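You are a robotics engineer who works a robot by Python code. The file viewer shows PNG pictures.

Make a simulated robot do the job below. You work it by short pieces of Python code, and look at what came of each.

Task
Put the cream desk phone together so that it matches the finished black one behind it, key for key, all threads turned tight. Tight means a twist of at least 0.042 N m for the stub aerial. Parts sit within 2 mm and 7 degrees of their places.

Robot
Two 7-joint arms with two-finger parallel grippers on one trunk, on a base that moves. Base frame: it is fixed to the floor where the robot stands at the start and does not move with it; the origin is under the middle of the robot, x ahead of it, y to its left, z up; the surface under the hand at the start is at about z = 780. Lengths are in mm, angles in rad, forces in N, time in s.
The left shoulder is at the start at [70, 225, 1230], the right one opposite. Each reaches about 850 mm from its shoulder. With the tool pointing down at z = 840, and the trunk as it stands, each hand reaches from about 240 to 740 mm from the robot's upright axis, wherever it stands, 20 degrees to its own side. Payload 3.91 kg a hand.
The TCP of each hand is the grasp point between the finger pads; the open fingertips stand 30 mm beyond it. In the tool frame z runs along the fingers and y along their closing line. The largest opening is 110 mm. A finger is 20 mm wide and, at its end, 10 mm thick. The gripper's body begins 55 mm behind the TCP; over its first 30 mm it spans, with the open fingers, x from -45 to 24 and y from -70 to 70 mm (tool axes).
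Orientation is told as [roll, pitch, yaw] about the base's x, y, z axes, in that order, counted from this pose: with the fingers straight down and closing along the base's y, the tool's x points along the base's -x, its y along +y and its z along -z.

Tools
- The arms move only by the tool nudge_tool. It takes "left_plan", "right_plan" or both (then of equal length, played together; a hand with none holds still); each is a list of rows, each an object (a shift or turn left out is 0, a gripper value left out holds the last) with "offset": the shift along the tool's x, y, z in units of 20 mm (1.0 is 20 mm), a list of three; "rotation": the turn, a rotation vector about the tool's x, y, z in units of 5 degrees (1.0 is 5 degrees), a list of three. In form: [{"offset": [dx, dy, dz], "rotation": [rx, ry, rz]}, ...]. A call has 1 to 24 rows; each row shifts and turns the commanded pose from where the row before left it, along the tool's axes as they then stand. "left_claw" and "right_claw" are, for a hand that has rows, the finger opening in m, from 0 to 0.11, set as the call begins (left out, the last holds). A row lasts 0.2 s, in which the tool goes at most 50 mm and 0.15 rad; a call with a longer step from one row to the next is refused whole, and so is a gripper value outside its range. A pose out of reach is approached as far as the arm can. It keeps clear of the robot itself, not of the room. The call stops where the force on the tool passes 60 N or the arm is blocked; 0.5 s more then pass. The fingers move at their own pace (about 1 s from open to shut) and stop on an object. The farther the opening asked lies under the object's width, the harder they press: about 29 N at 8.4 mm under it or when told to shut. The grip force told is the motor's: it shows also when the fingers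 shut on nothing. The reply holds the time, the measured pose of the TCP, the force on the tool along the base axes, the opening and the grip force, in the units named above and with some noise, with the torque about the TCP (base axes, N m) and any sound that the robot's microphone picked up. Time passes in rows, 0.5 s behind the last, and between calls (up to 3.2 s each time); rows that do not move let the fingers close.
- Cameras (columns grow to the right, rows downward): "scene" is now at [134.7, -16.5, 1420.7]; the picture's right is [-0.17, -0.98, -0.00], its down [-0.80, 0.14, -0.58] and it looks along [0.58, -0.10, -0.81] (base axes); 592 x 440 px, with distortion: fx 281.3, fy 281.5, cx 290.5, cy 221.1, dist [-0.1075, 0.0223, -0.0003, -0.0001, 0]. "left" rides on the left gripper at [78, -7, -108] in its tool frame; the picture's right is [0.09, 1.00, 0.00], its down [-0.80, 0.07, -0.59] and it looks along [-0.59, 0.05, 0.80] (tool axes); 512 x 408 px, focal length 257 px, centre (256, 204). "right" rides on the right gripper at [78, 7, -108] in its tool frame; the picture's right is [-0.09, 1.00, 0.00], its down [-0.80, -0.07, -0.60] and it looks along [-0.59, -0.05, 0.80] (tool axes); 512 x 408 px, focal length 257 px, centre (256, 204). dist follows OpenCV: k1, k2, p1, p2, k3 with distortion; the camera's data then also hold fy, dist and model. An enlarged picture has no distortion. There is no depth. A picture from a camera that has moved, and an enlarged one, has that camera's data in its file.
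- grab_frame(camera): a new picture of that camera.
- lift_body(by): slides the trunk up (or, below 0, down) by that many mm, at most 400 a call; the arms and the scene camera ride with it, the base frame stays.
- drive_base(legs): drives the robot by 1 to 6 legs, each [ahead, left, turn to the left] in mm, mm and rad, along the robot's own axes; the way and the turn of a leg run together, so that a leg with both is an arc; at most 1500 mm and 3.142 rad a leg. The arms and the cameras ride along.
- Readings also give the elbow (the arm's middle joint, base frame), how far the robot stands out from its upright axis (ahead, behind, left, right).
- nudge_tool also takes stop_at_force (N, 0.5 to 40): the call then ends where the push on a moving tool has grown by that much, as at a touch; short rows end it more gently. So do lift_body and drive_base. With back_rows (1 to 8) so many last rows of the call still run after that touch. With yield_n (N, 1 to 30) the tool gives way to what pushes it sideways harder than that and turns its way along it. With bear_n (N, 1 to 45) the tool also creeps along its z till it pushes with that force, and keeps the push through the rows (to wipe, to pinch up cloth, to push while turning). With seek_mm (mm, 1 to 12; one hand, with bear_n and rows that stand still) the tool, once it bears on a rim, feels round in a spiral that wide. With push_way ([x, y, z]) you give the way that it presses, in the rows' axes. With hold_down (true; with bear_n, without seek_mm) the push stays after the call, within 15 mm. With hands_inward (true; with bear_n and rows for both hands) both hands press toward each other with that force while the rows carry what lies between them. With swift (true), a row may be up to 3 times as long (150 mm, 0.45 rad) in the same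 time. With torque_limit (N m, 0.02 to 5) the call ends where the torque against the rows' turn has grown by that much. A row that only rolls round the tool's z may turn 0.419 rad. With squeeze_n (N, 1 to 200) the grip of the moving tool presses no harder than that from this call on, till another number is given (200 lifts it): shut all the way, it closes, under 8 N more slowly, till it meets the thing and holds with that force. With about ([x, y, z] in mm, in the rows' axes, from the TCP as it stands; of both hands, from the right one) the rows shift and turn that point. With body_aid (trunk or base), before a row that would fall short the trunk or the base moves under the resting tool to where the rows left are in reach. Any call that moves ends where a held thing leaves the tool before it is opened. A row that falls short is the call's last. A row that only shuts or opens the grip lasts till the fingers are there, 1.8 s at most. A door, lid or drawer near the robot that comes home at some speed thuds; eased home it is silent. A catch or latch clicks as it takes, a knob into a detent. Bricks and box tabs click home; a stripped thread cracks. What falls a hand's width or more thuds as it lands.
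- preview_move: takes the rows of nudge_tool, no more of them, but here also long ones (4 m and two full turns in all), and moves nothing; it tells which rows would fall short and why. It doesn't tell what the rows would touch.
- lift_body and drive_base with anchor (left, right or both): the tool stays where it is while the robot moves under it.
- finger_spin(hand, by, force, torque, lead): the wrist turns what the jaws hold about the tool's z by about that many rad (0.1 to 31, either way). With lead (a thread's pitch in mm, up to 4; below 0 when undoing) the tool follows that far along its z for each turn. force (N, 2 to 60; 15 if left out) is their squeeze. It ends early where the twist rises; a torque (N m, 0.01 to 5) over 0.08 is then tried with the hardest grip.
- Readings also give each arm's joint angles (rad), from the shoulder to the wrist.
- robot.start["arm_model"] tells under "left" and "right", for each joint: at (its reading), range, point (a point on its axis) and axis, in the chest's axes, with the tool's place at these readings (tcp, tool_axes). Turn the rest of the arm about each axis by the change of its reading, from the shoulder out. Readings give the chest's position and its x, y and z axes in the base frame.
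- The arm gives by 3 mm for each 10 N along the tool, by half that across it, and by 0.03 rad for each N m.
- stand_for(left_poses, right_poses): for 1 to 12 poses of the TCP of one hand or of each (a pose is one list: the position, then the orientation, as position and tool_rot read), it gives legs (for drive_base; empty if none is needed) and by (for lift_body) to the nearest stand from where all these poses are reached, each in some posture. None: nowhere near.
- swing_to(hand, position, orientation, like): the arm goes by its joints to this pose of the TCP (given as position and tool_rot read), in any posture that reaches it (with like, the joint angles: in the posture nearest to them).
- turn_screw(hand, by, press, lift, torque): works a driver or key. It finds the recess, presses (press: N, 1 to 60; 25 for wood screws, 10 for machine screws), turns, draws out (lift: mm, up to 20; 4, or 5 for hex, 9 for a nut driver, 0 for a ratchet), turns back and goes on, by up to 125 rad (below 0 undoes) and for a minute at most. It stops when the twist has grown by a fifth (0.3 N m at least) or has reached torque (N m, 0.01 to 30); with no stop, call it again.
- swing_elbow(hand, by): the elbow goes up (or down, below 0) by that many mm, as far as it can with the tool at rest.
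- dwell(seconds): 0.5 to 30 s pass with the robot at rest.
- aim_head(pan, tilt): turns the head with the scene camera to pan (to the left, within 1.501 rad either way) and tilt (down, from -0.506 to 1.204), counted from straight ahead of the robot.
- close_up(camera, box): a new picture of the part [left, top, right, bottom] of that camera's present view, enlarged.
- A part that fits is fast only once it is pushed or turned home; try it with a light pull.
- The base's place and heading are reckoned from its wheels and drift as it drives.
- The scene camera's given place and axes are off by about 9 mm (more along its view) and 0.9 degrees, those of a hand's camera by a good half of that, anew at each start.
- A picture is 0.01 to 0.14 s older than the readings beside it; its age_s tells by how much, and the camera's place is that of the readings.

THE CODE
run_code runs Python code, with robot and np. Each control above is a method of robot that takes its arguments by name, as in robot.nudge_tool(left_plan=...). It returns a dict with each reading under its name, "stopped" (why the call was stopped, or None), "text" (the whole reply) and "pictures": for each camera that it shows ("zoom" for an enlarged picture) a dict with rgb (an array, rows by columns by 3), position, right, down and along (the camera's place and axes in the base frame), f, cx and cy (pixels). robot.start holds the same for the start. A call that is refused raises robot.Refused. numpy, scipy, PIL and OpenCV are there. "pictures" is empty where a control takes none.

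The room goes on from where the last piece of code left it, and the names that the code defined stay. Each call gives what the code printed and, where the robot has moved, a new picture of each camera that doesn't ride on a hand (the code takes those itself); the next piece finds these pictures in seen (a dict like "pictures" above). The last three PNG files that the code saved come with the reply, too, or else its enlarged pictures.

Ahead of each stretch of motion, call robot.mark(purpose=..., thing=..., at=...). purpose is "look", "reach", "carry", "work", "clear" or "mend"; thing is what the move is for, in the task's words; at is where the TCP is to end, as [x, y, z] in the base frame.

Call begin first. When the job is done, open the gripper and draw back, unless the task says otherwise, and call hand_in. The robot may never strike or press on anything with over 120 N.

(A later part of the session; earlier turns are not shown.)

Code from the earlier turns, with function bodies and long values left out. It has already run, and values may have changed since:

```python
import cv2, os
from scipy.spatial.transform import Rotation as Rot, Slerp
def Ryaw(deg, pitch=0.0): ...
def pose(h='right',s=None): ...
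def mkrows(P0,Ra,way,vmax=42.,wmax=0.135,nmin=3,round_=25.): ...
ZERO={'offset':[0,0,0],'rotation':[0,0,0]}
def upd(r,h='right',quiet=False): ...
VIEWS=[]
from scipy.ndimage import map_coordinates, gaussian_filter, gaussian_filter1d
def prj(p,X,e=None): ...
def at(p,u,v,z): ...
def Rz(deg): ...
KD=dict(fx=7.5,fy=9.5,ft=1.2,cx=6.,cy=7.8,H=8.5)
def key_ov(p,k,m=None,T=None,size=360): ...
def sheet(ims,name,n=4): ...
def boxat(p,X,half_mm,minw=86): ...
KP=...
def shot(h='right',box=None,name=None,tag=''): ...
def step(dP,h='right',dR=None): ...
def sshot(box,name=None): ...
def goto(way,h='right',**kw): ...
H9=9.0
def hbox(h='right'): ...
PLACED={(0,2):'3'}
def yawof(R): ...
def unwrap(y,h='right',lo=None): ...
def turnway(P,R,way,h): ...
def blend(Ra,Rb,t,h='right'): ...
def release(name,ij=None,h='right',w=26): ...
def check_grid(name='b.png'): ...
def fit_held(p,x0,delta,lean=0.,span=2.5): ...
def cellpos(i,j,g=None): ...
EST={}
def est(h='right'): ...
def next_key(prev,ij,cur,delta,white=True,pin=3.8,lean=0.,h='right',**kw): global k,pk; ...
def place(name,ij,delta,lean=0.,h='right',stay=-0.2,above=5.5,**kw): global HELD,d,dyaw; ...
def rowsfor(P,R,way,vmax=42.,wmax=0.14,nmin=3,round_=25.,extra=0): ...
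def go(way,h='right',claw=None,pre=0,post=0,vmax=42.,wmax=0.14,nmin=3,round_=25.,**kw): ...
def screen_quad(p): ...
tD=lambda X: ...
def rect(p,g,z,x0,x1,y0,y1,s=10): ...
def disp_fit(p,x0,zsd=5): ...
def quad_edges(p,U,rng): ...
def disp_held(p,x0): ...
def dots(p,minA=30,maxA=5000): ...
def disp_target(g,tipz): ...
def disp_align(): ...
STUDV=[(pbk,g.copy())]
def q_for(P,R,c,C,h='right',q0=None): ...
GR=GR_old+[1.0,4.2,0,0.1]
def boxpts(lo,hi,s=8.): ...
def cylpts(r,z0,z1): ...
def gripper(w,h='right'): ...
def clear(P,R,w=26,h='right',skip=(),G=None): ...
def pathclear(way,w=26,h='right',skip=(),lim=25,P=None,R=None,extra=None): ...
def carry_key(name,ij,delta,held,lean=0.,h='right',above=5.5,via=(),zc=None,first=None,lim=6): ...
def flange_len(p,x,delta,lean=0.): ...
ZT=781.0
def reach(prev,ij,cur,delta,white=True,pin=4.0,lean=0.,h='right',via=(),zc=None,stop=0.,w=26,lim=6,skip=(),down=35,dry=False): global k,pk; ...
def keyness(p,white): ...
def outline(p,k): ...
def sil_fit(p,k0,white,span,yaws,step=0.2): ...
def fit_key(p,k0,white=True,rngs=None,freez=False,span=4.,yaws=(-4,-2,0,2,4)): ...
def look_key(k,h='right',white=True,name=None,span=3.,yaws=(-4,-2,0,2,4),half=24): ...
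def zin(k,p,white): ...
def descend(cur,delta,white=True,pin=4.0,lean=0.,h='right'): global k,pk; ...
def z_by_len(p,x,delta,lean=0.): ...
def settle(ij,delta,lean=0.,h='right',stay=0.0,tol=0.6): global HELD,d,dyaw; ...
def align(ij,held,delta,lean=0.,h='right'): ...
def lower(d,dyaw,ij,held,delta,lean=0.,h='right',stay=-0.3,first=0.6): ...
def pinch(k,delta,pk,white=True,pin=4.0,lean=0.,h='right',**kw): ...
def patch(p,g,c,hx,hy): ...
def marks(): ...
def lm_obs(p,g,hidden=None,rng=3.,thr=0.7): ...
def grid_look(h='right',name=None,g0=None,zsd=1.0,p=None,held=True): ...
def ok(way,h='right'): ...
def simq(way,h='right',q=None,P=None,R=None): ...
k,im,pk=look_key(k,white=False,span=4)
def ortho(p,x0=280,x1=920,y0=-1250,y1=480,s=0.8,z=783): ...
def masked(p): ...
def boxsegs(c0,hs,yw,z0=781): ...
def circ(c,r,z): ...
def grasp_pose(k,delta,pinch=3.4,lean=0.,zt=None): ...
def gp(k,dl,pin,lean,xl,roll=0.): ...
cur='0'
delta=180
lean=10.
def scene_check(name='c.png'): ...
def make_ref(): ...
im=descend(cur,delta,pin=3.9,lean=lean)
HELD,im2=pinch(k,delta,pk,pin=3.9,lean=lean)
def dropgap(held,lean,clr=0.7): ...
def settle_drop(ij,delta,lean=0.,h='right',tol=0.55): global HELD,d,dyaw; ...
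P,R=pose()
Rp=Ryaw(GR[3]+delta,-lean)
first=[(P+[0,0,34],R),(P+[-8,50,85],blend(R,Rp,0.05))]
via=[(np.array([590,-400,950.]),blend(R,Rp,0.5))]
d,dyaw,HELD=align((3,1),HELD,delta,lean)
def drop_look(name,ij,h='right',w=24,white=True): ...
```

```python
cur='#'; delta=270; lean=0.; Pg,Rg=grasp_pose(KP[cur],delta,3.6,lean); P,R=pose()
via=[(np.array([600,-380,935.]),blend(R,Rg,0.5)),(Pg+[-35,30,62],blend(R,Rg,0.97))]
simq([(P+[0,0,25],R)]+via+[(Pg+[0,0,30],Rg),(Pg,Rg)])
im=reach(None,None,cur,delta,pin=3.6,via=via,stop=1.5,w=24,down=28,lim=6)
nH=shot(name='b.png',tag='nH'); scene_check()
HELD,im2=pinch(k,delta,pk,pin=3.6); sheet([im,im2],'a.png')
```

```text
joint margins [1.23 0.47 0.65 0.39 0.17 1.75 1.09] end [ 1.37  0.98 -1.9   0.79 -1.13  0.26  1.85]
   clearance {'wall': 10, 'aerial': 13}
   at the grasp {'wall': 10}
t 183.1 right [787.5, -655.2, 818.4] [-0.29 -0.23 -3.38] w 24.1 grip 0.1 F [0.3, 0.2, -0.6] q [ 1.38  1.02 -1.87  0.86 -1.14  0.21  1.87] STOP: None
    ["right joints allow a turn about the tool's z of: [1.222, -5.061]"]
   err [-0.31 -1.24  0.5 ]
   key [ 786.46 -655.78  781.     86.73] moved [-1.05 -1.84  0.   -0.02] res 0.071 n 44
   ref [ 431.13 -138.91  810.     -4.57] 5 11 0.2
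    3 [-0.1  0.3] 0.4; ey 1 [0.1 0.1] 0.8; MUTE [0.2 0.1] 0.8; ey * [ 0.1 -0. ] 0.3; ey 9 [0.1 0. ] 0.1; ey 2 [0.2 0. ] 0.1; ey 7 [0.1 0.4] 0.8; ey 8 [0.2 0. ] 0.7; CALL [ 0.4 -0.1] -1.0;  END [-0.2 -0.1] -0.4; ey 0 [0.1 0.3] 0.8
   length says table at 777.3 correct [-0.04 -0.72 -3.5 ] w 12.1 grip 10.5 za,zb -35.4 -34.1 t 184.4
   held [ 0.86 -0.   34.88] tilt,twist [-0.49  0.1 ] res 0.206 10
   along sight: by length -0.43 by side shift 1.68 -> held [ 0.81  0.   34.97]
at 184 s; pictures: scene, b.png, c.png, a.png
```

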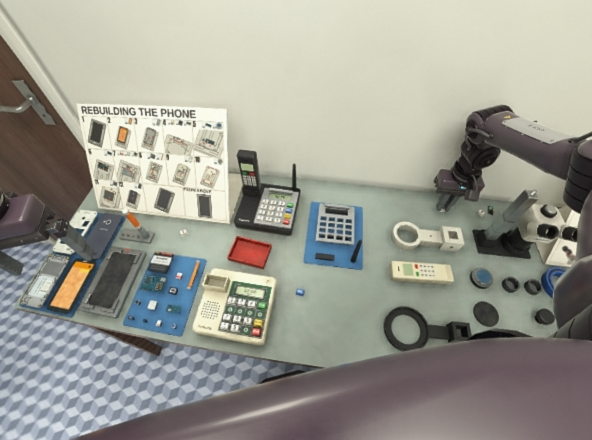

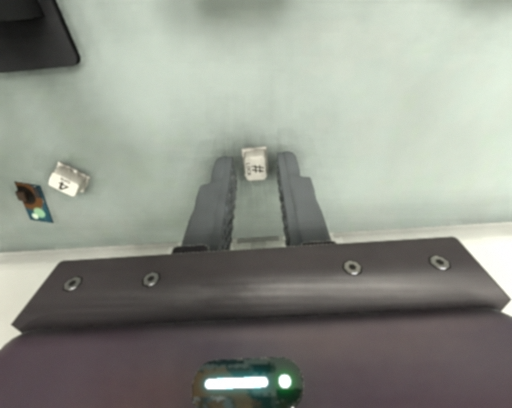

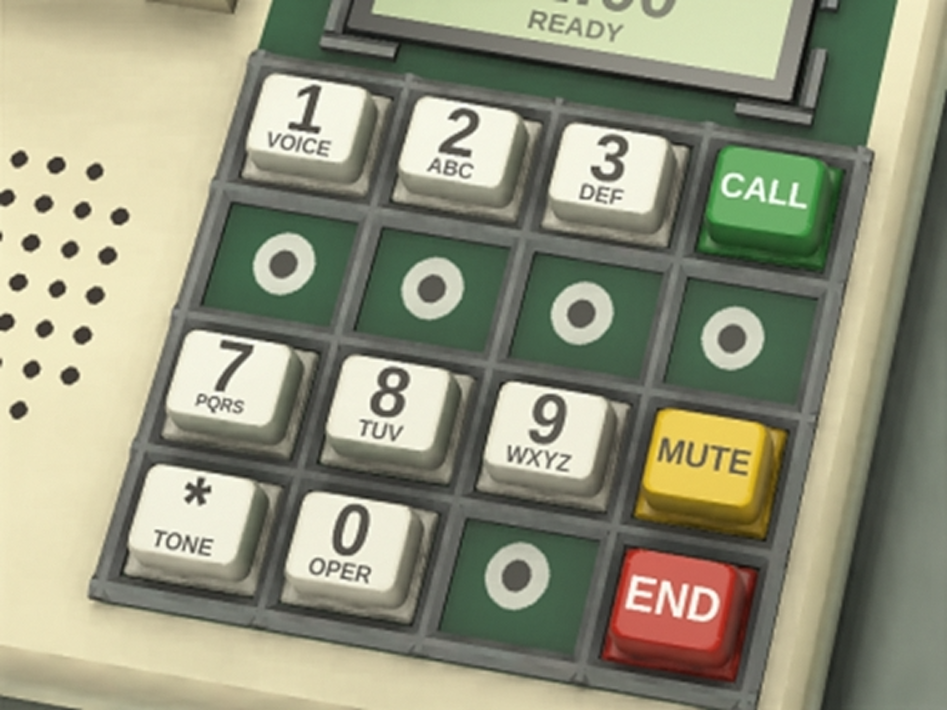

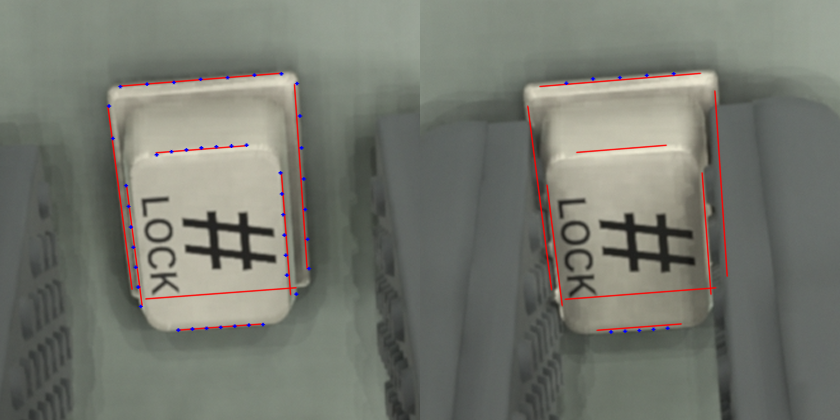

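```python
_zl2=z_by_len
HELD=np.array([1.0,0,34.6])
P,R=pose(); Rp=Ryaw(GR[3]+delta)
first=[(P+[-2,0,14],R),(P+[-45,35,66],blend(R,Rp,0.04))]; via=[(np.array([600,-390,945.]),blend(R,Rp,0.52))]
carry_key('key #',(3,2),delta,HELD,first=first,via=via,above=11.5,zc=880,lim=5)
d,dyaw,HELD=align((3,2),HELD,delta); settle_drop((3,2),delta)
```

```text
clearance {'wall': 8, 'aerial': 23}
t 190.0 right [401.6, -147.5, 855.5] [  0.23  -0.06 -94.48] w 12.0 grip 10.2 F [-0.2, 0.1, 0.3] q [ 1.68 -0.04 -2.04  1.91 -1.09 -0.05 -0.82] STOP: None
    ["right joints allow a turn about the tool's z of: [3.84, -2.269]"]
   err [-0.3   1.15 -1.3 ]
   grid [ 430.6  -137.53  809.73   -4.67] vs [-1.35  0.42 -0.27 -0.09] sd [0.03 0.07 0.15 0.05] dots 4 ribs 47 marks 8 mark res 0.12
   held [ 0.73 -0.   34.6 ] tilt,twist [ 0.55 -0.4 ] res 0.05 10
   to seat [ -1.19  -0.5  -10.47] yaw 0.21 len shift [ 1.2  0.1 -2.2]
   release gap 5.1
   lowered [ 399.1 -149.7  850.8] [-0.4, -0.6, -0.6] no touch 191.9
   grid [ 431.36 -138.27  810.16   -4.68] vs [-0.59 -0.32  0.16 -0.1 ] sd [0.04 0.07 0.14 0.05] dots 4 ribs 46 marks 8 mark res 0.12
   held [ 0.99 -0.   34.6 ] tilt,twist [5.12 0.82] res 0.057 10
   to seat [ 2.06  0.9  -5.34] yaw -1.01 len shift [ 1.   0.1 -1.8]
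   lowered [ 402.  -147.9  850.1] [0.6, -1.1, 0.2] no touch 192.4
   grid [ 432.65 -137.71  809.05   -4.77] vs [ 0.7   0.24 -0.95 -0.19] sd [0.03 0.07 0.14 0.05] dots 4 ribs 51 marks 8 mark res 0.11
   held [ 1.   0.  34.6] tilt,twist [5.38 0.83] res 0.049 10
   to seat [ 0.39 -0.26 -5.74] yaw -0.31 len shift [ 1.2  0.1 -2.2]
at 192 s; pictures: scene, a.png
```

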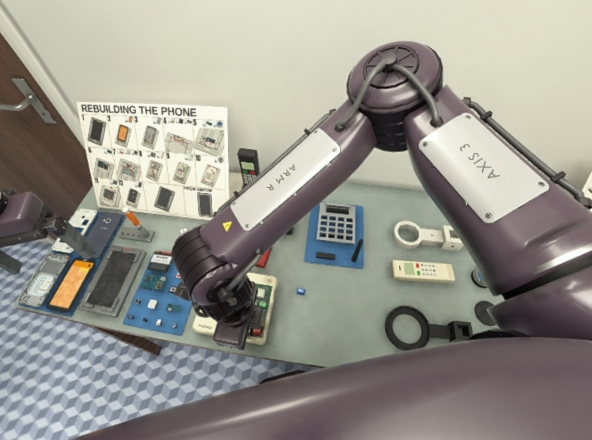

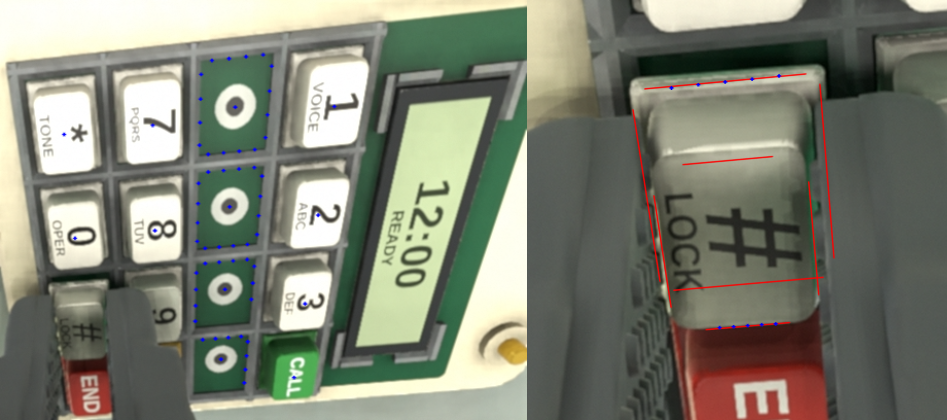

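```python
def held_edges(p,x,delta,lean=0.,show=False):
    """rows of the near flange outline and far top outline along the key's middle, as profiles"""
    a=KD['fx'] if delta%180==0 else KD['fy']; c_=KD['cx'] if delta%180==0 else KD['cy']; Rk=Rot.from_euler('y',lean,degrees=True).as_matrix(); im=np.asarray(p['rgb']).astype(np.float32); out=[]
    for x0,z0 in((a,0),(-c_,-KD['H'])):
        ts=np.arange(-2.5,2.5,0.04); pr=0
        for y in np.linspace(-3,3,9):
            U=prj(p,(np.stack([x0+ts*np.sign(x0),0*ts+y,0*ts+z0],1)@Rk.T+x)@p['TR'].T+p['TP']); pr=pr+np.stack([map_coordinates(im[...,c],[U[:,1],U[:,0]],order=1) for c in range(3)],1)/9
        out.append((ts,pr))
    return out
import PIL.ImageDraw as D
HV=[p for p in VIEWS if p['tag']=='held']
for p,x,dl,nm in[(HV[-1],np.array([0.8,0,34.6]),270,'#'),(HV[-3],np.array([0.8,0,34.6]),270,'# first'),(HV[-4],np.array([0.8,0,34.6]),270,'# table'),([q for q in HV if q['t']==65.4][0],np.array([0.1,0,35.4]),90,'9'),([q for q in HV if q['t']==31.3][0],np.array([-1.02,0,35.6]),90,'1'),([q for q in HV if q['t']==92.9][0],np.array([1.3,0,35.23]),90,'2')]:
    res=[]
    for ts,pr in held_edges(p,x,dl):
        g=np.linalg.norm(gaussian_filter1d(pr,2,axis=0,order=1),axis=1); pk_=[i for i in range(1,len(g)-1) if g[i]>g[i-1] and g[i]>=g[i+1] and g[i]>0.3*g.max()]; res.append([(round(ts[i],2),round(g[i],1)) for i in pk_])
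    print(nm,[[(float(a),float(b)) for a,b in r_] for r_ in res],np.round(flange_len(p,x,dl),2))
sheet([np.asarray(HV[-1]['rgb']),np.asarray([q for q in HV if q['t']==65.4][0]['rgb'])],'a.png')
```

```text
# [[(-1.42, 7.900000095367432), (-0.7, 9.699999809265137), (-0.26, 11.300000190734863), (0.62, 20.799999237060547)], [(0.06, 17.200000762939453)]] [15.23  0.01]
# first [[(-0.7, 13.800000190734863), (-0.26, 9.399999618530273), (0.62, 30.600000381469727)], [(0.06, 18.600000381469727)]] [15.21  0.02]
# table [[(-0.74, 11.300000190734863), (-0.3, 5.0), (0.42, 15.0)], [(0.02, 11.0)]] [15.03  0.03]
9 [[(-0.58, 8.800000190734863), (0.34, 18.100000381469727), (0.66, 6.5), (2.22, 20.200000762939453)], [(0.1, 16.299999237060547)]] [14.96  0.14]
1 [[(-1.1, 19.399999618530273), (0.22, 29.399999618530273), (0.7, 10.0)], [(0.3, 10.300000190734863)]] [15.1  -0.01]
2 [[(-1.02, 15.800000190734863), (-0.62, 13.0), (0.3, 27.5), (1.74, 11.399999618530273)], [(0.06, 15.199999809265137)]] [14.97  0.14]
at 192 s; pictures: a.png
```

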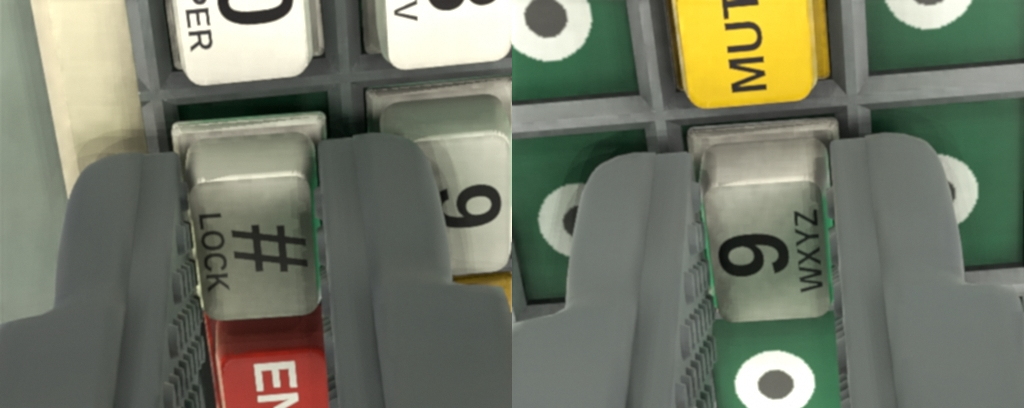

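```python
drop_look('key #',(3,2),w=22)
```

```text
grid [ 431.36 -137.65  810.7    -4.69] vs [-0.59  0.3   0.7  -0.11] sd [0.04 0.07 0.16 0.06] dots 3 ribs 38 marks 9 mark res 0.1
at 193 s; pictures: scene, a.png
```

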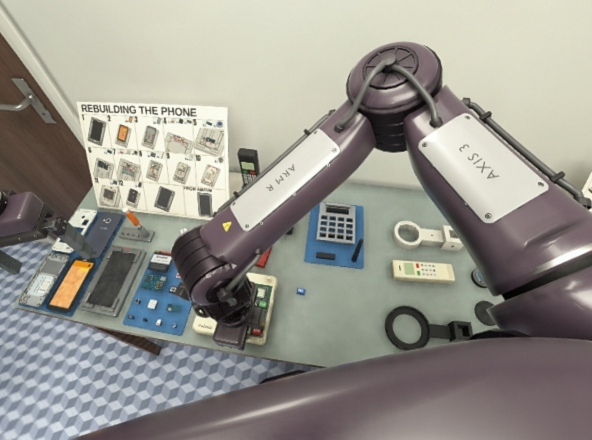

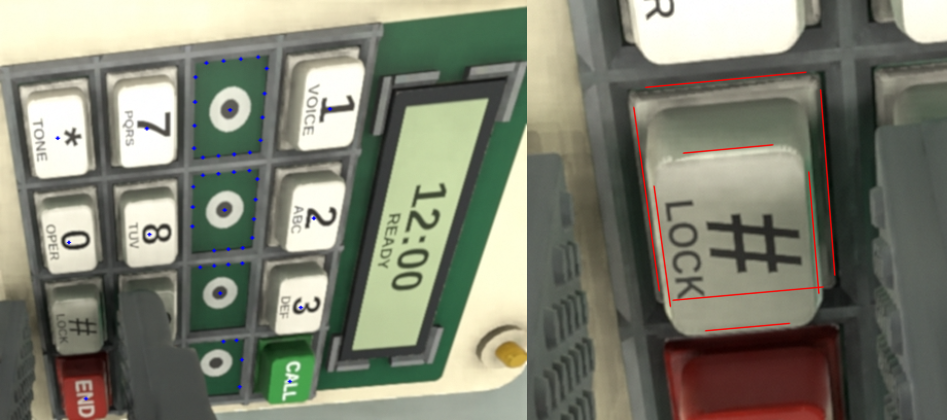

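```python
STUDV.append((shot(box=[426,140,512,208],tag='stud'),GR+[-0.59,0.3,0.7,-0.11]))
XL=[None]
def grasp_pose(k,delta,pinch=3.4,lean=0.,zt=None):
    R=Ryaw(k[3]+delta,-lean); zt=k[2] if zt is None else zt; s=np.sign(lean)
    xl=(1.3 if delta%180==0 else 0.3) if lean==0 else s*min(7.0,1+abs(lean)*0.4)
    if XL[0] is not None: xl=XL[0]
    tip=np.array([k[0],k[1],zt+H9-pinch+(10-s*xl)*np.sin(np.radians(abs(lean)))])
    return tip-R@np.array([xl,0,30.]),R
XL[0]=-1.5; cur='4'; delta=0; lean=3.5; Pg,Rg=grasp_pose(KP[cur],delta,4.4,lean); P,R=pose(); print(KP[cur],Pg)
via=[(np.array([600,-380,940.]),blend(R,Rg,0.55)),(np.array([755,-610,890.]),blend(R,Rg,0.99)),(Pg+[-2,45,42],Rg)]
simq([(P+[0,0,25],R)]+via+[(Pg+[0,0,30],Rg),(Pg,Rg)])
way=turnway(P,R,[(P+[0,0,24],None)]+via,'right'); way2=[(Pg+[0,0,18],Rg)]
c_=pathclear(way+way2,23,skip=('keys','phone')); assert ok(way) and min(c_.values())>4
robot.mark(purpose='reach',thing='key 4',at=Pg.tolist()); goto(way,claw=23)
n4=shot(name='b.png',tag='n4'); k,im,pk=look_key(KP[cur],span=5); sheet([im],'a.png'); scene_check()
```

```text
[ 781.564 -773.103  781.     -45.884] [ 779.247 -770.713  816.155]
   joint margins [1.08 0.37 0.44 0.37 0.19 1.51 0.26] end [ 1.35  0.99 -2.12  0.53 -0.99  0.5   2.45]
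   clearance {'wall': 9, 'column': 18, 'scope': 7, 'aerial': 18, 'slide': 19}
t 196.4 right [595.1, -374.8, 936.1] [-0.11 -2.23 97.46] w 22.9 grip 0.1 F [-0.5, 0.2, 0.4] q [ 1.82  1.02 -1.98  2.09 -1.3   0.03  1.25] STOP: None
    ["right joints allow a turn about the tool's z of: [1.745, -4.363]"]
t 200.2 right [778.9, -728.5, 854.0] [  0.4   -3.21 -45.89] w 22.9 grip 0.1 F [-0.2, -0.2, 0.4] q [ 1.55  1.15 -2.05  0.9  -1.12  0.25  2.52] STOP: None
    ["right joints allow a turn about the tool's z of: [0.524, -5.76]"]
   err [ 1.65 -2.79 -4.15]
   key [ 780.31 -772.41  781.    -41.49] moved [-1.25  0.7  -0.    4.4 ] res 0.236 n 18
   ref [ 431.03 -138.99  810.     -4.57] 4 12 0.4
    3 [-0.1  0.3] 0.5; ey 1 [0.1 0.1] 0.7; MUTE [0.2 0.1] 0.8; ey * [ 0.1 -0. ] 0.2; ey 9 [0.2 0. ] 0.5; ey 2 [0.2 0. ] 0.2; ey 7 [0.  0.4] 0.8; ey 8 [0.2 0. ] 0.9; CALL [ 0.4 -0.1] -0.8;  END [-0.2 -0.1] -1.2; ey 0 [0.1 0.3] 0.6; ey # [-0.3  0. ] 0.4
at 200 s; pictures: scene, b.png, a.png, c.png
```

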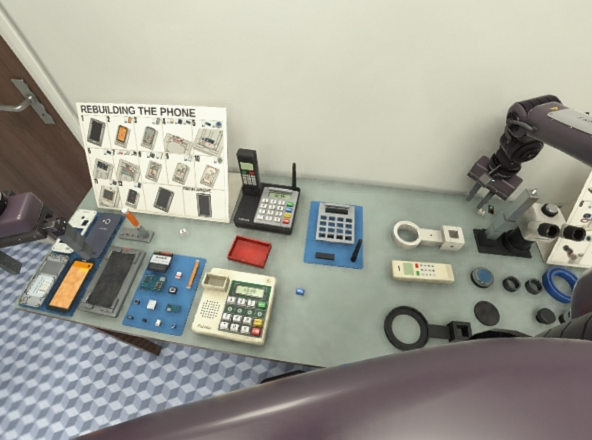

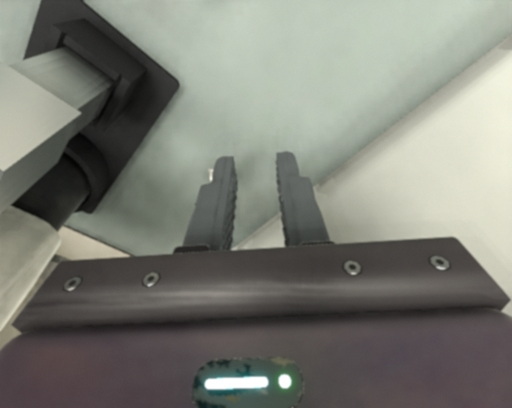

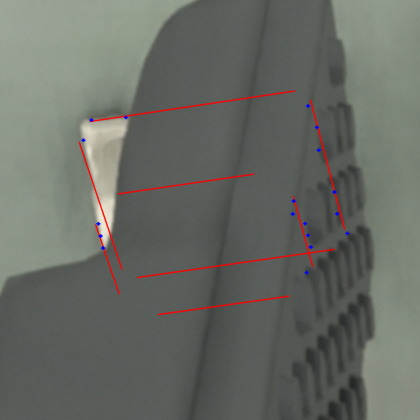

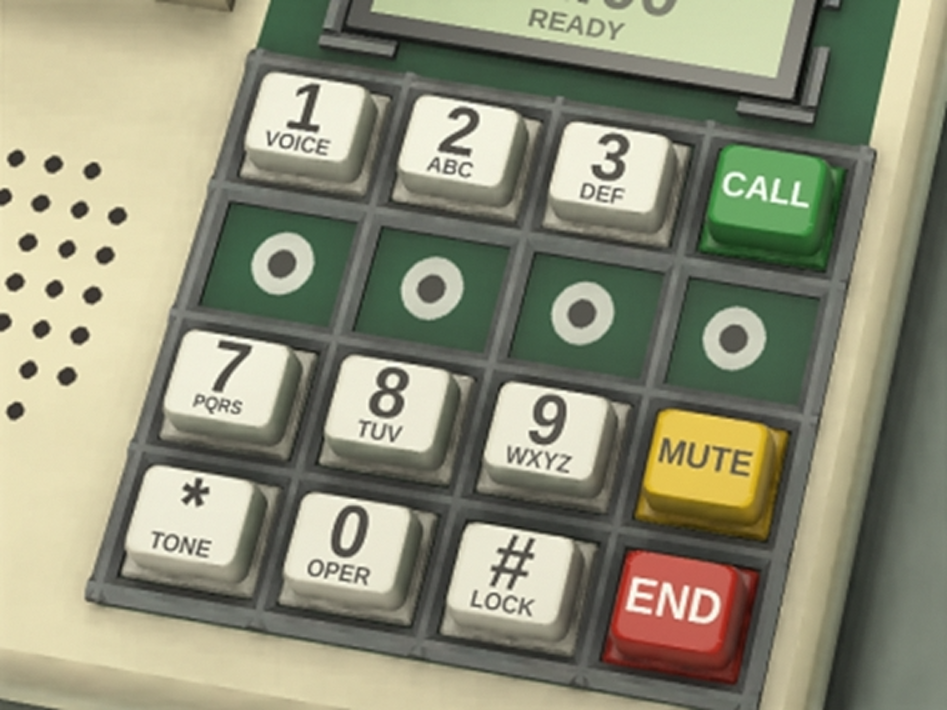

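```python
for z in(860,868,876): print(z,[at(n4,u,v,z).round(0) for u,v in[(58,231),(12,207),(57,252)]])
print('foot',at(n4,179,86,784).round(1),at(n4,92,213,784).round(1))
shot(box=[0,140,170,300],name='b.png')
k=KP[cur]; EST['right']=pose()[0]+[0,0.5,1]
goto([(Pg+[0,8,22],Rg),(Pg+[0,0,12],Rg)],vmax=10,stop_at_force=3.5)
k,im,pk=look_key(KP[cur],span=5); sheet([im],'a.png'); n4b=shot(name='c.png')
```

```text
860 [array([ 709., -806.,  860.]), array([ 688., -802.,  860.]), array([ 712., -825.,  860.])]
868 [array([ 710., -794.,  868.]), array([ 691., -790.,  868.]), array([ 714., -811.,  868.])]
876 [array([ 712., -782.,  876.]), array([ 694., -779.,  876.]), array([ 715., -798.,  876.])]
foot [ 720.7 -731.9  784. ] [ 712.3 -875.4  784. ]
t 203.4 right [777.8, -768.6, 829.2] [  0.06  -3.5  -45.84] w 22.9 grip 0.0 F [0.0, -0.7, 0.8] q [ 1.43  1.08 -2.07  0.68 -1.04  0.38  2.44] STOP: None
    ["right joints allow a turn about the tool's z of: [0.873, -5.585]"]
   err [-1.45  2.11  1.05]
   key [ 779.62 -772.78  781.    -45.37] moved [-1.94  0.33  0.    0.51] res 0.087 n 44
at 203 s; pictures: scene, b.png, a.png, c.png
```

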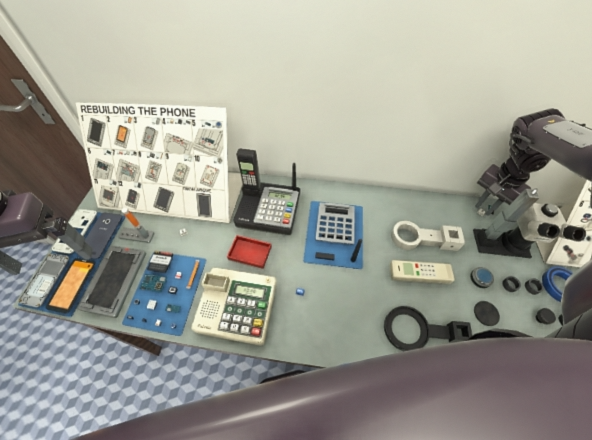

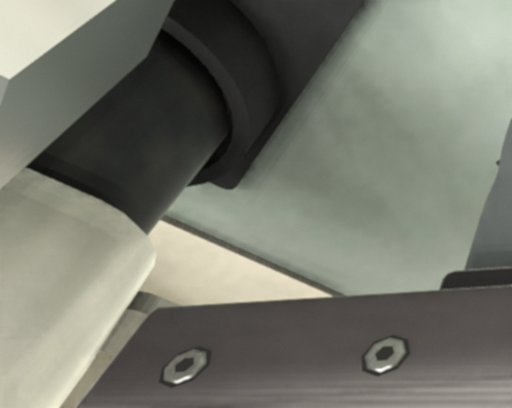

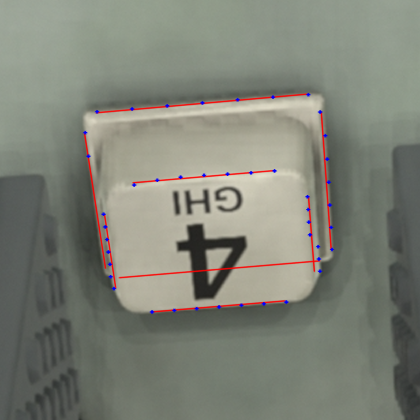

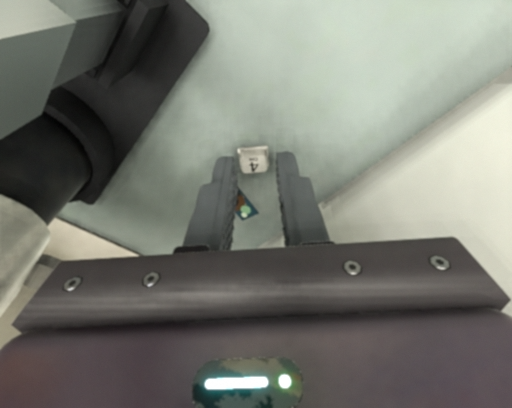

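```python
KP[cur]=k; Pg,Rg=grasp_pose(k,delta,4.4,lean); EST['right']=pose()[0]; goto([(Pg,Rg)],nmin=4,stop_at_force=3.5)
k,im,pk=look_key(k,span=3); KP[cur]=k
z_by_len=lambda p,x,delta,lean=0.: (x-np.array([76,6,-105.]))*1e-6
HELD,im2=pinch(k,delta,pk,pin=4.4,lean=lean); sheet([im,im2],'a.png'); print(_zl2(pk,pk['TR'].T@(k[:3]-pk['TP']),delta,lean))
```

```text
t 204.5 right [778.9, -768.9, 814.6] [ -0.23  -3.84 -45.32] w 22.9 grip 0.1 F [0.3, 0.7, -0.1] q [ 1.38  1.06 -2.07  0.64 -1.01  0.39  2.45] STOP: None
    ["right joints allow a turn about the tool's z of: [1.047, -5.76]"]
   err [ 1.62  1.51 -1.55]
   key [ 780.57 -771.96  781.    -45.56] moved [ 0.95  0.82  0.   -0.19] res 0.054 n 44
   length says table at 781.0 correct [-0.67 -0.66  1.55] w 16.0 grip 11.0 za,zb -35.15 -35.6 t 205.6
   held [-1.04  0.   35.46] tilt,twist [0.11 0.36] res 0.015 10
   along sight: by length 0.0 by side shift 0.22 -> held [-1.05  0.   35.49]
[-0.93  -0.085  1.677]
at 206 s; pictures: scene, a.png
```

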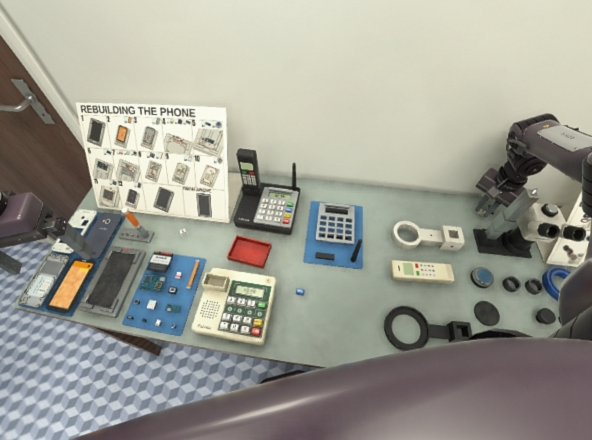

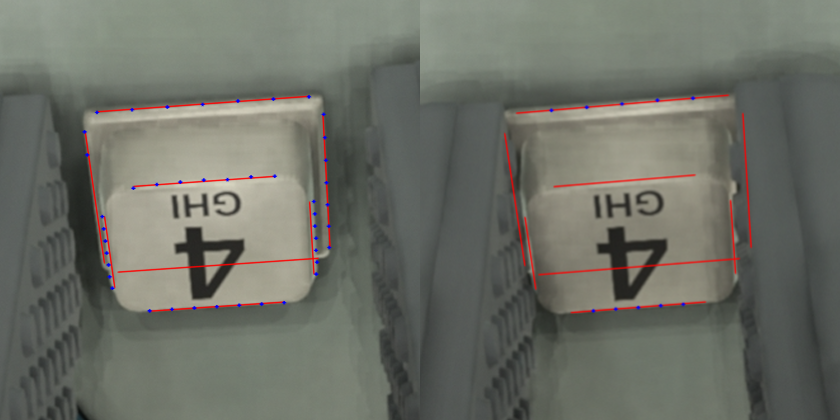

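```python
XL[0]=None
P,R=pose(); y0=yawof(R); y1=360+GR[3]; Rp=Ryaw(y1,-lean); seat=cellpos(1,0)-Rp@HELD
Y=lambda t:Ryaw(y0+(y1-y0)*t,-lean)
way=[(P+[0,0,16],R),(P+[-2,45,44],R),(np.array([752,-615,895.]),Y(0.01)),(np.array([680,-495,935.]),Y(0.22)),(np.array([605,-385,950.]),Y(0.44)),(np.array([535,-270,925.]),Y(0.7)),(np.array([470,-160,895.]),Y(0.92)),(seat+[0,0,32],Rp),(seat+[0,0,11.5],Rp)]
c_=pathclear(way,16,skip=('keys','phone')); simq(way); assert ok(way) and min(c_.values())>4
robot.mark(purpose='carry',thing='key 4',at=seat.tolist())
def go2(way,h='right',post=2,**kw):
    """long way in plain rows, in as few calls as they need"""
    rows=mkrows(est(h),pose(h)[1],way,44,0.146)+[ZERO]*post; n=int(np.ceil(len(rows)/24)); m=int(np.ceil(len(rows)/n))
    for i in range(n):
        r=upd(robot.nudge_tool(**{h+'_plan':rows[i*m:(i+1)*m]},**kw),h)
        if r['stopped'] or 'out of reach' in r['text']: EST.pop(h,None); raise RuntimeError('fell short')
    print('   err',(pose(h)[0]-way[-1][0]).round(2)); EST[h]=pose(h)[0]
goto(way,post=2)
d,dyaw,HELD=align((1,0),HELD,delta,lean)
```

```text
clearance {'wall': 10, 'column': 17, 'scope': 6, 'slide': 11}
   joint margins [1.04 0.24 0.46 0.46 0.17 1.58 0.27] end [ 1.76 -0.16 -2.11  1.71 -1.02  0.06 -2.45]
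t 209.8 right [582.7, -354.7, 945.5] [  0.06  -3.44 158.31] w 16.0 grip 11.8 F [-0.5, -0.3, -0.5] q [ 1.86  0.92 -2.    2.07 -1.3   0.11  0.26] STOP: None
    ["right joints allow a turn about the tool's z of: [2.793, -3.316]"]
t 214.1 right [438.9, -105.6, 858.2] [ 0.23 -3.38 -4.7 ] w 16.0 grip 11.5 F [-0.2, -0.5, 0.2] q [ 1.84 -0.2  -2.17  1.75 -0.93  0.1  -2.38] STOP: None
    ["right joints allow a turn about the tool's z of: [5.585, -0.698]"]
   err [-1.31 -0.92  0.64]
   grid [ 431.09 -138.44  809.73   -4.69] vs [-0.86 -0.49 -0.27 -0.11] sd [0.08 0.07 0.15 0.06] dots 2 ribs 26 marks 9 mark res 0.07
   held [-0.53  0.   35.46] tilt,twist [-0.   -0.22] res 0.022 5
   to seat [  1.09   0.22 -12.4 ] yaw 0.22 len shift [-0. -0.  0.]
at 214 s; pictures: scene, a.png
```

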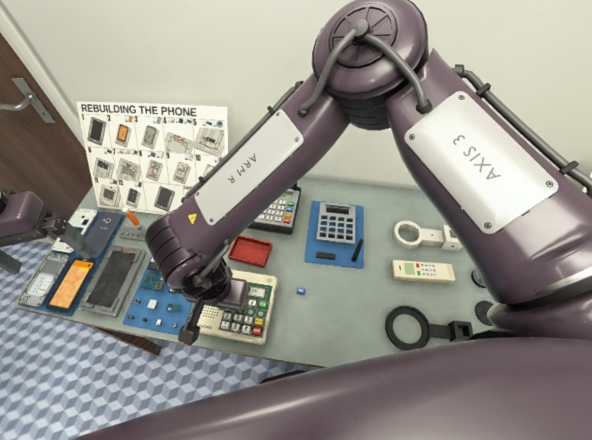

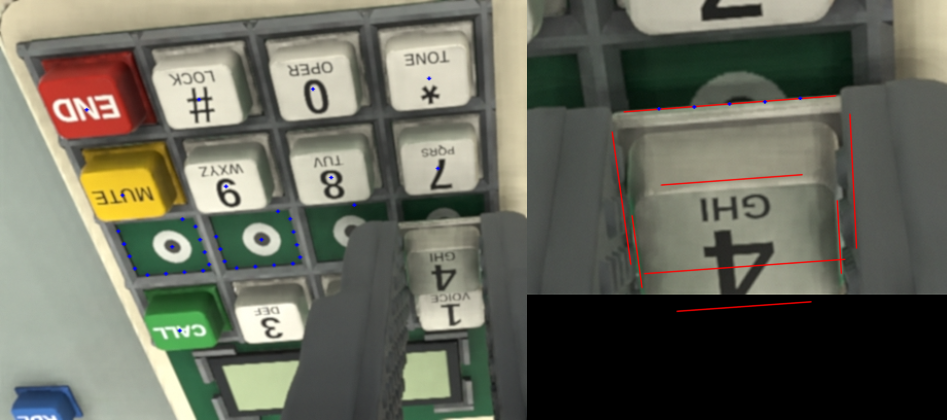

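```python
def align(ij,held,delta,lean=0.,h='right'):
    g,im=grid_look(h); p=shot(h,box=hbox(h) if lean<8 else [213,118,299,186],tag='held'); x,imh,y=fit_held(p,held,delta,lean,span=0.5); P,R=pose(h)
    x=np.array(held,float)
    EST[h]=P-(cellpos(*ij,g)-cellpos(*ij))
    d=cellpos(*ij,g)-(P+R@x); dyaw=(g[3]+delta-yawof(R)+180)%360-180; print('   to seat',d.round(2),'yaw',round(dyaw,2))
    sheet([cv2.resize(im,(int(420*im.shape[1]/im.shape[0]),420)),imh],'a.png'); return d,dyaw,x
HELD=np.array([-0.75,0,35.47]); d=d+[-0.2,0,0]
r=upd(robot.nudge_tool(right_plan=[step([d[0]*.7,d[1]*.8,-2.7]),step([0,0,-2.7]),step([0,0,-2.5])],stop_at_force=3),quiet=True)
d,dyaw,HELD=align((1,0),HELD,delta,lean)
if not r['stopped']: settle((1,0),delta,lean)
```

```text
grid [ 431.1  -137.71  810.52   -4.68] vs [-0.85  0.24  0.52 -0.1 ] sd [0.07 0.06 0.14 0.05] dots 2 ribs 24 marks 9 mark res 0.05
   held [-0.64 -0.   35.46] tilt,twist [ 0.45 -0.05] res 0.164 10
   to seat [-0.05 -0.16 -4.72] yaw 0.01
   lowered [ 440.7 -105.7  845.4] [0.2, 1.1, 1.2] touch 216.7
   grid [ 432.25 -138.82  808.8    -4.71] vs [ 0.3  -0.87 -1.2  -0.13] sd [0.07 0.06 0.12 0.05] dots 2 ribs 24 marks 10 mark res 0.05
   held [-0.67  0.   35.46] tilt,twist [0.47 0.11] res 0.169 10
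   to seat [ 0.21 -0.01 -0.54] yaw -0.02
at 217 s; pictures: scene, a.png
```

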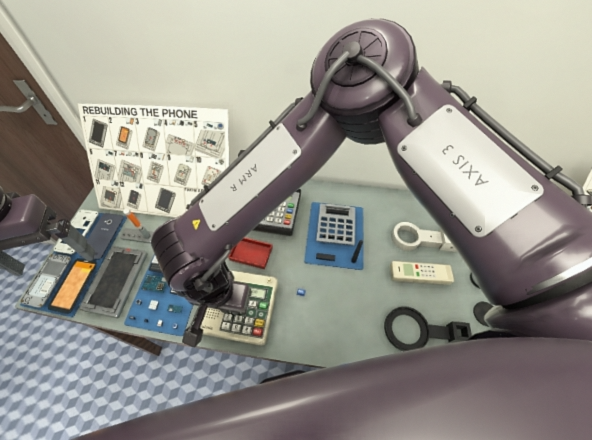

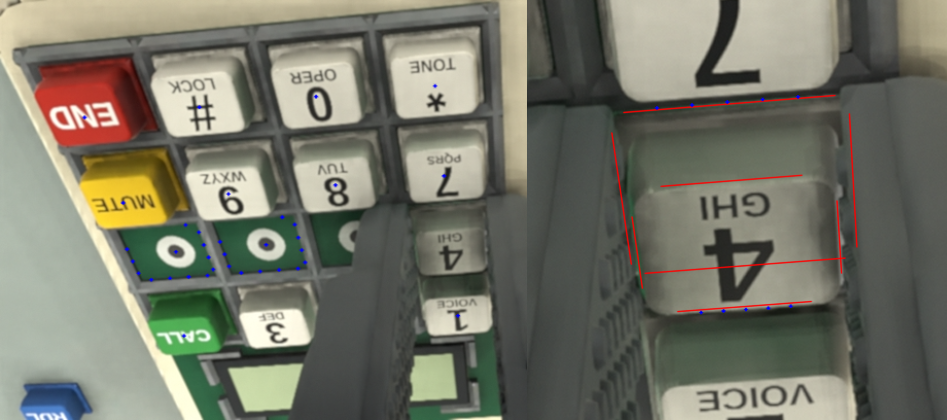

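```python
LO={'right':20.,'left':-300.}
def unwrap(y,h='right',lo=None):
    lo=LO[h] if lo is None else lo
    return (y-lo)%360+lo
cur='RDL'; delta=0; lean=0.; KP[cur][2]=ZT; KP[cur][:2]=[508.2,-257.8]; Pg,Rg=grasp_pose(KP[cur],delta,4.2); P,R=pose()
via=[(np.r_[Pg[:2]+[-8,16],P[2]+25],Rg)]; simq([(P+[0,0,25],R)]+via+[(Pg,Rg)])
im=reach('key 4',(1,0),cur,delta,white=False,pin=4.2,via=via,w=23,down=28,stop=0.5)
scene_check(); HELD,im2=pinch(k,delta,pk,white=False,pin=4.2); sheet([im,im2],'a.png'); print(_zl2(VIEWS[-1],HELD,0))
```

```text
joint margins [1.06 0.22 0.19 0.48 0.53 1.9  0.29] end [ 1.76  0.31 -2.37  1.95 -0.81 -0.08 -2.71]
   clearance {'cradle': 22, 'stud': 20}
   at the grasp {}
t 219.9 right [509.6, -257.7, 816.6] [-0.17 -0.06 -7.73] w 23.9 grip 0.0 F [-0.3, 0.6, -0.9] q [ 1.78  0.31 -2.36  1.98 -0.83 -0.08 -2.69] STOP: None
    ["right joints allow a turn about the tool's z of: [5.934, -0.349]"]
   err [0.11 0.28 0.3 ]
   key [ 506.47 -256.75  781.     -7.6 ] moved [-1.73  1.05 -0.    0.42] res 0.065 n 44
   ref [ 431.03 -138.97  810.     -4.57] 3 13 0.3
    3 [-0.1  0.3] 0.5; ey 1 [0.2 0.1] 0.4; MUTE [0.2 0.1] 1.0; ey * [ 0.1 -0. ] 0.5; ey 9 [0.2 0. ] 0.7; ey 2 [0.3 0. ] 0.2; ey 7 [0.1 0.4] 0.8; ey 8 [0.2 0. ] 0.7; CALL [ 0.4 -0. ] -1.4;  END [-0.1 -0.2] 1.4; ey 0 [0.1 0.3] 0.5; ey # [-0.3  0. ] 0.4; ey 4 [0.3 0. ] 0.2
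   length says table at 781.0 correct [-1.84  0.78 -0.8 ] w 15.9 grip 10.2 za,zb -34.8 -34.8 t 220.8
   held [ 2.56 -0.   34.8 ] tilt,twist [ 1.53 -0.47] res 0.054 10
   along sight: by length 0.0 by side shift 2.63 -> held [ 2.37  0.   35.15]
[-0.62  -0.052  1.183]
at 221 s; pictures: scene, c.png, a.png
```

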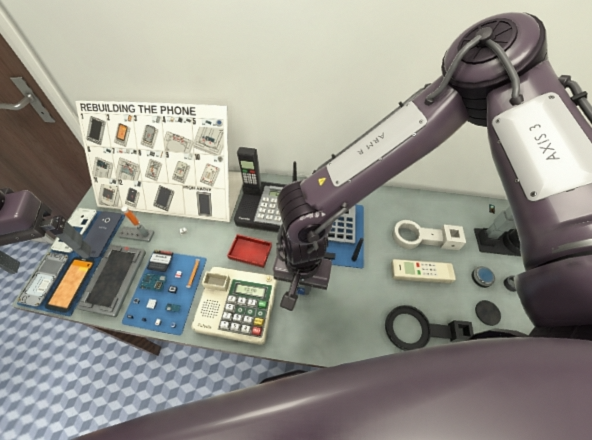

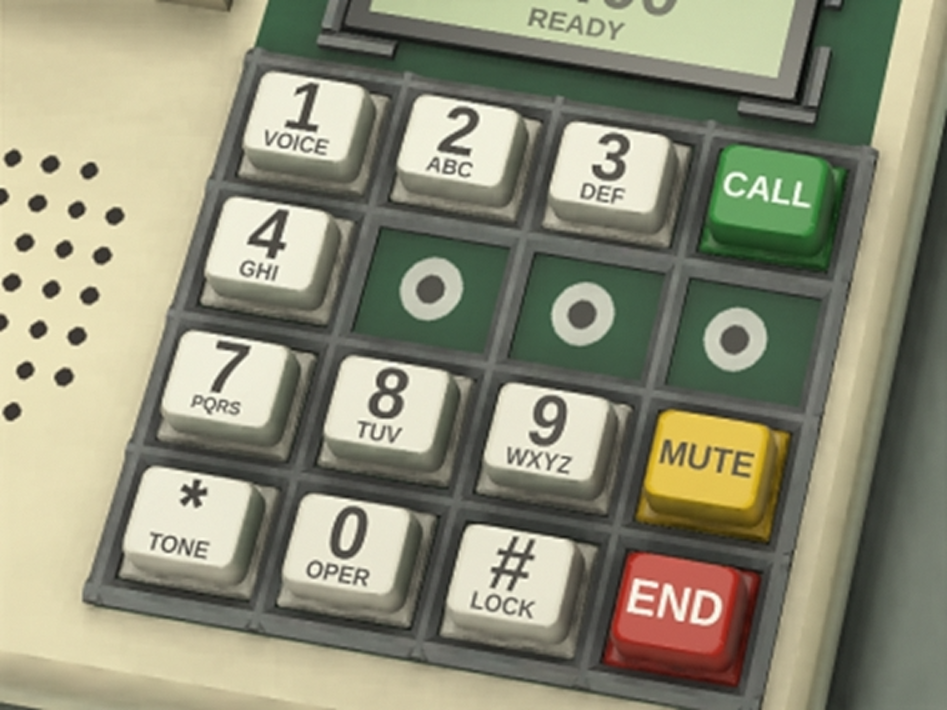

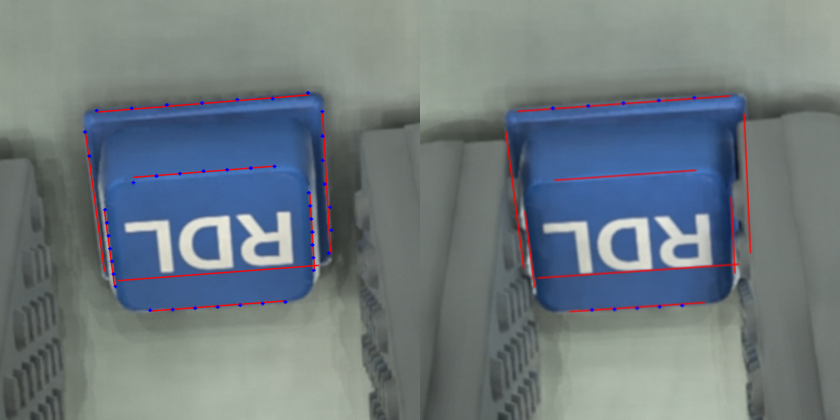

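```python
HELD=np.array([2.25,0,35.4])
def settle_drop(ij,delta,lean=0.,h='right',tol=0.6):
    global HELD,d,dyaw
    gap=dropgap(HELD,lean); print('   release gap',round(gap,2))
    for it in range(3):
        if not(np.abs(d[:2]).max()<4.5 and -18<d[2]<-2.5 and abs(dyaw)<3): print('NOT LOWERED'); return
        if it and np.abs(d[:2]).max()<tol and -0.9<d[2]+gap<0.55: return
        P,R=pose(h); dz=d[2]+gap; Rn=Rz(dyaw)@R if abs(dyaw)>0.5 else None; dl=np.r_[d[:2]*[0.72,0.85],0]+(0 if Rn is None else (R-Rn)@HELD)
        n=max(1,int(np.ceil(abs(dz)/1.6))); rows=[step(dl+[0,0,dz/n],h,Rn)]+[step([0,0,dz/n],h)]*(n-1)
        r=upd(robot.nudge_tool(**{h+'_plan':rows},stop_at_force=2.5),h,quiet=True); print('   lowered',pose(h)[0],r[h+'_force'],'touch' if r['stopped'] else 'no touch',r['t'])
        d,dyaw,HELD=align(ij,HELD,delta,lean,h)
        if r['stopped']: return
carry_key('key RDL',(1,3),delta,HELD,above=9.5)
d,dyaw,HELD=align((1,3),HELD,delta); settle_drop((1,3),delta)
```

```text
clearance {}
t 222.6 right [439.6, -174.0, 855.6] [ 0.06 -0.06 -4.7 ] w 15.9 grip 10.9 F [0.2, -0.2, -0.4] q [ 1.8   0.05 -2.15  1.97 -0.96 -0.   -2.44] STOP: None
    ["right joints allow a turn about the tool's z of: [5.585, -0.698]"]
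   err [-0.56 -0.27  0.  ]
   grid [ 431.5  -138.61  810.33   -4.52] vs [-0.45 -0.66  0.33  0.06] sd [0.07 0.04 0.15 0.06] dots 1 ribs 19 marks 11 mark res 0.03
   held [ 2.25 -0.   35.4 ] tilt,twist [ 2.42 -0.07] res 0.093 10
   to seat [ 0.11 -0.43 -9.17] yaw 0.18
   release gap 4.3
   lowered [ 439.  -175.5  850.8] [-0.7, 0.9, -0.8] no touch 223.6
   grid [ 431.   -139.4   809.28   -4.54] vs [-0.95 -1.45 -0.72  0.04] sd [0.07 0.04 0.15 0.06] dots 1 ribs 16 marks 11 mark res 0.03
   held [ 2.24  0.   35.4 ] tilt,twist [ 2.37 -0.08] res 0.091 10
   to seat [ 0.2   0.28 -5.42] yaw 0.16
   lowered [ 440.1 -174.6  850.7] [0.3, 0.4, 0.0] no touch 224.3
   grid [ 431.62 -138.74  810.29   -4.54] vs [-0.33 -0.79  0.29  0.04] sd [0.07 0.04 0.14 0.06] dots 1 ribs 18 marks 11 mark res 0.03
   held [ 2.24  0.   35.4 ] tilt,twist [ 2.36 -0.07] res 0.088 10
   to seat [-0.28  0.04 -4.3 ] yaw 0.16
at 224 s; pictures: scene, a.png
```

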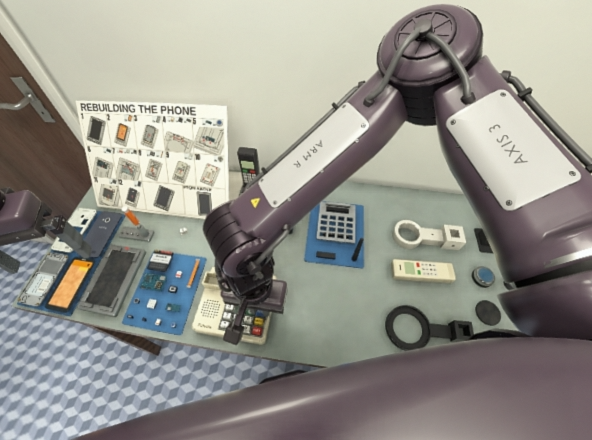

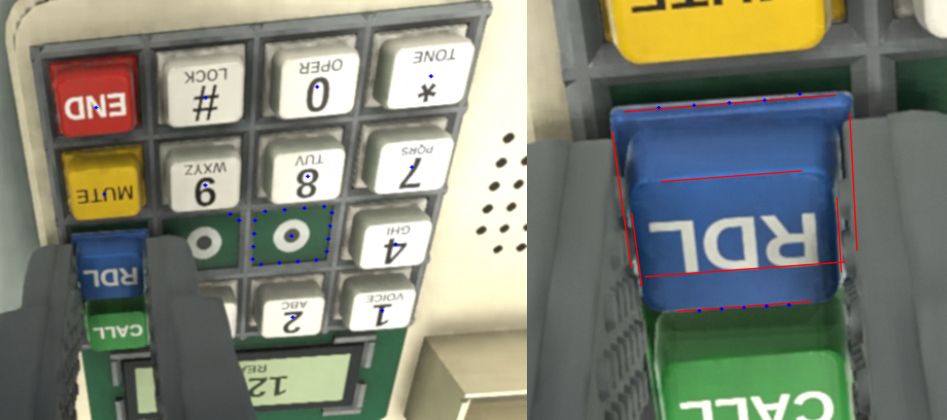

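```python
drop_look('key RDL',(1,3),w=23)
robot.mark(purpose='look',thing='key 6',at=pose()[0].tolist())
r=upd(robot.aim_head(pan=0.9,tilt=0.7),quiet=True)
S4=dict(robot.grab_frame(camera='scene')['pictures']['scene']); S4['hand']='scene'
```

```text
grid [ 431.67 -138.75  810.26   -4.61] vs [-0.28 -0.8   0.26 -0.03] sd [0.06 0.04 0.14 0.05] dots 1 ribs 14 marks 12 mark res 0.06
at 227 s; pictures: scene, a.png
```

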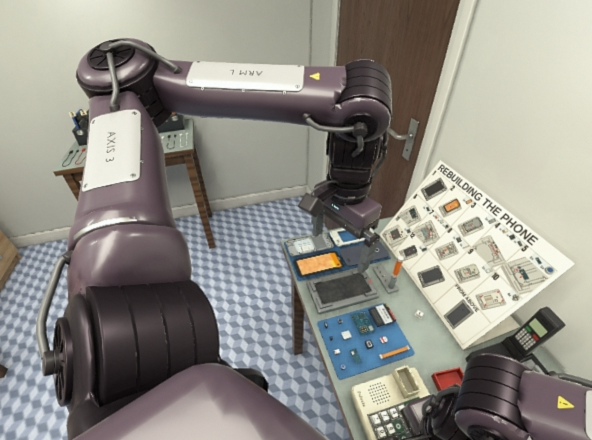

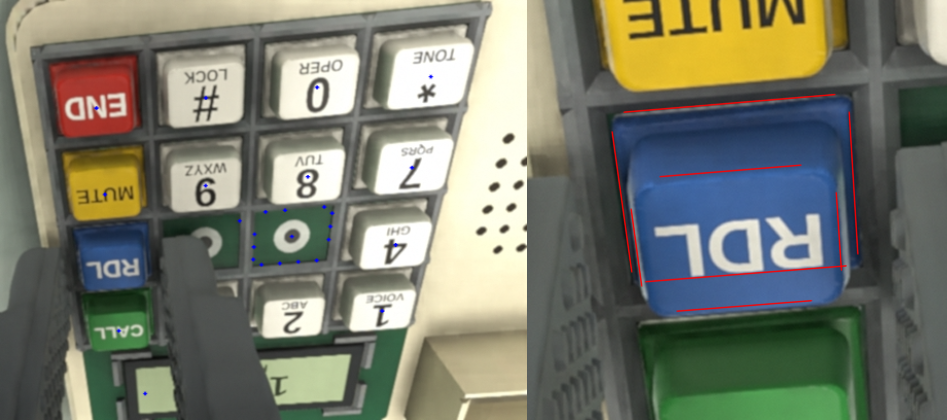

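```python
sshot([45,100,205,220],'a.png'); sshot([170,190,340,400],'b.png'); sshot([400,270,580,400],'c.png')
print(at(S4,170,150,781),at(S4,60,172,781))
```

```text
[  40.017 1302.592  781.   ] [-513.523 1289.816  781.   ]
at 227 s; pictures: a.png, b.png, c.png
```

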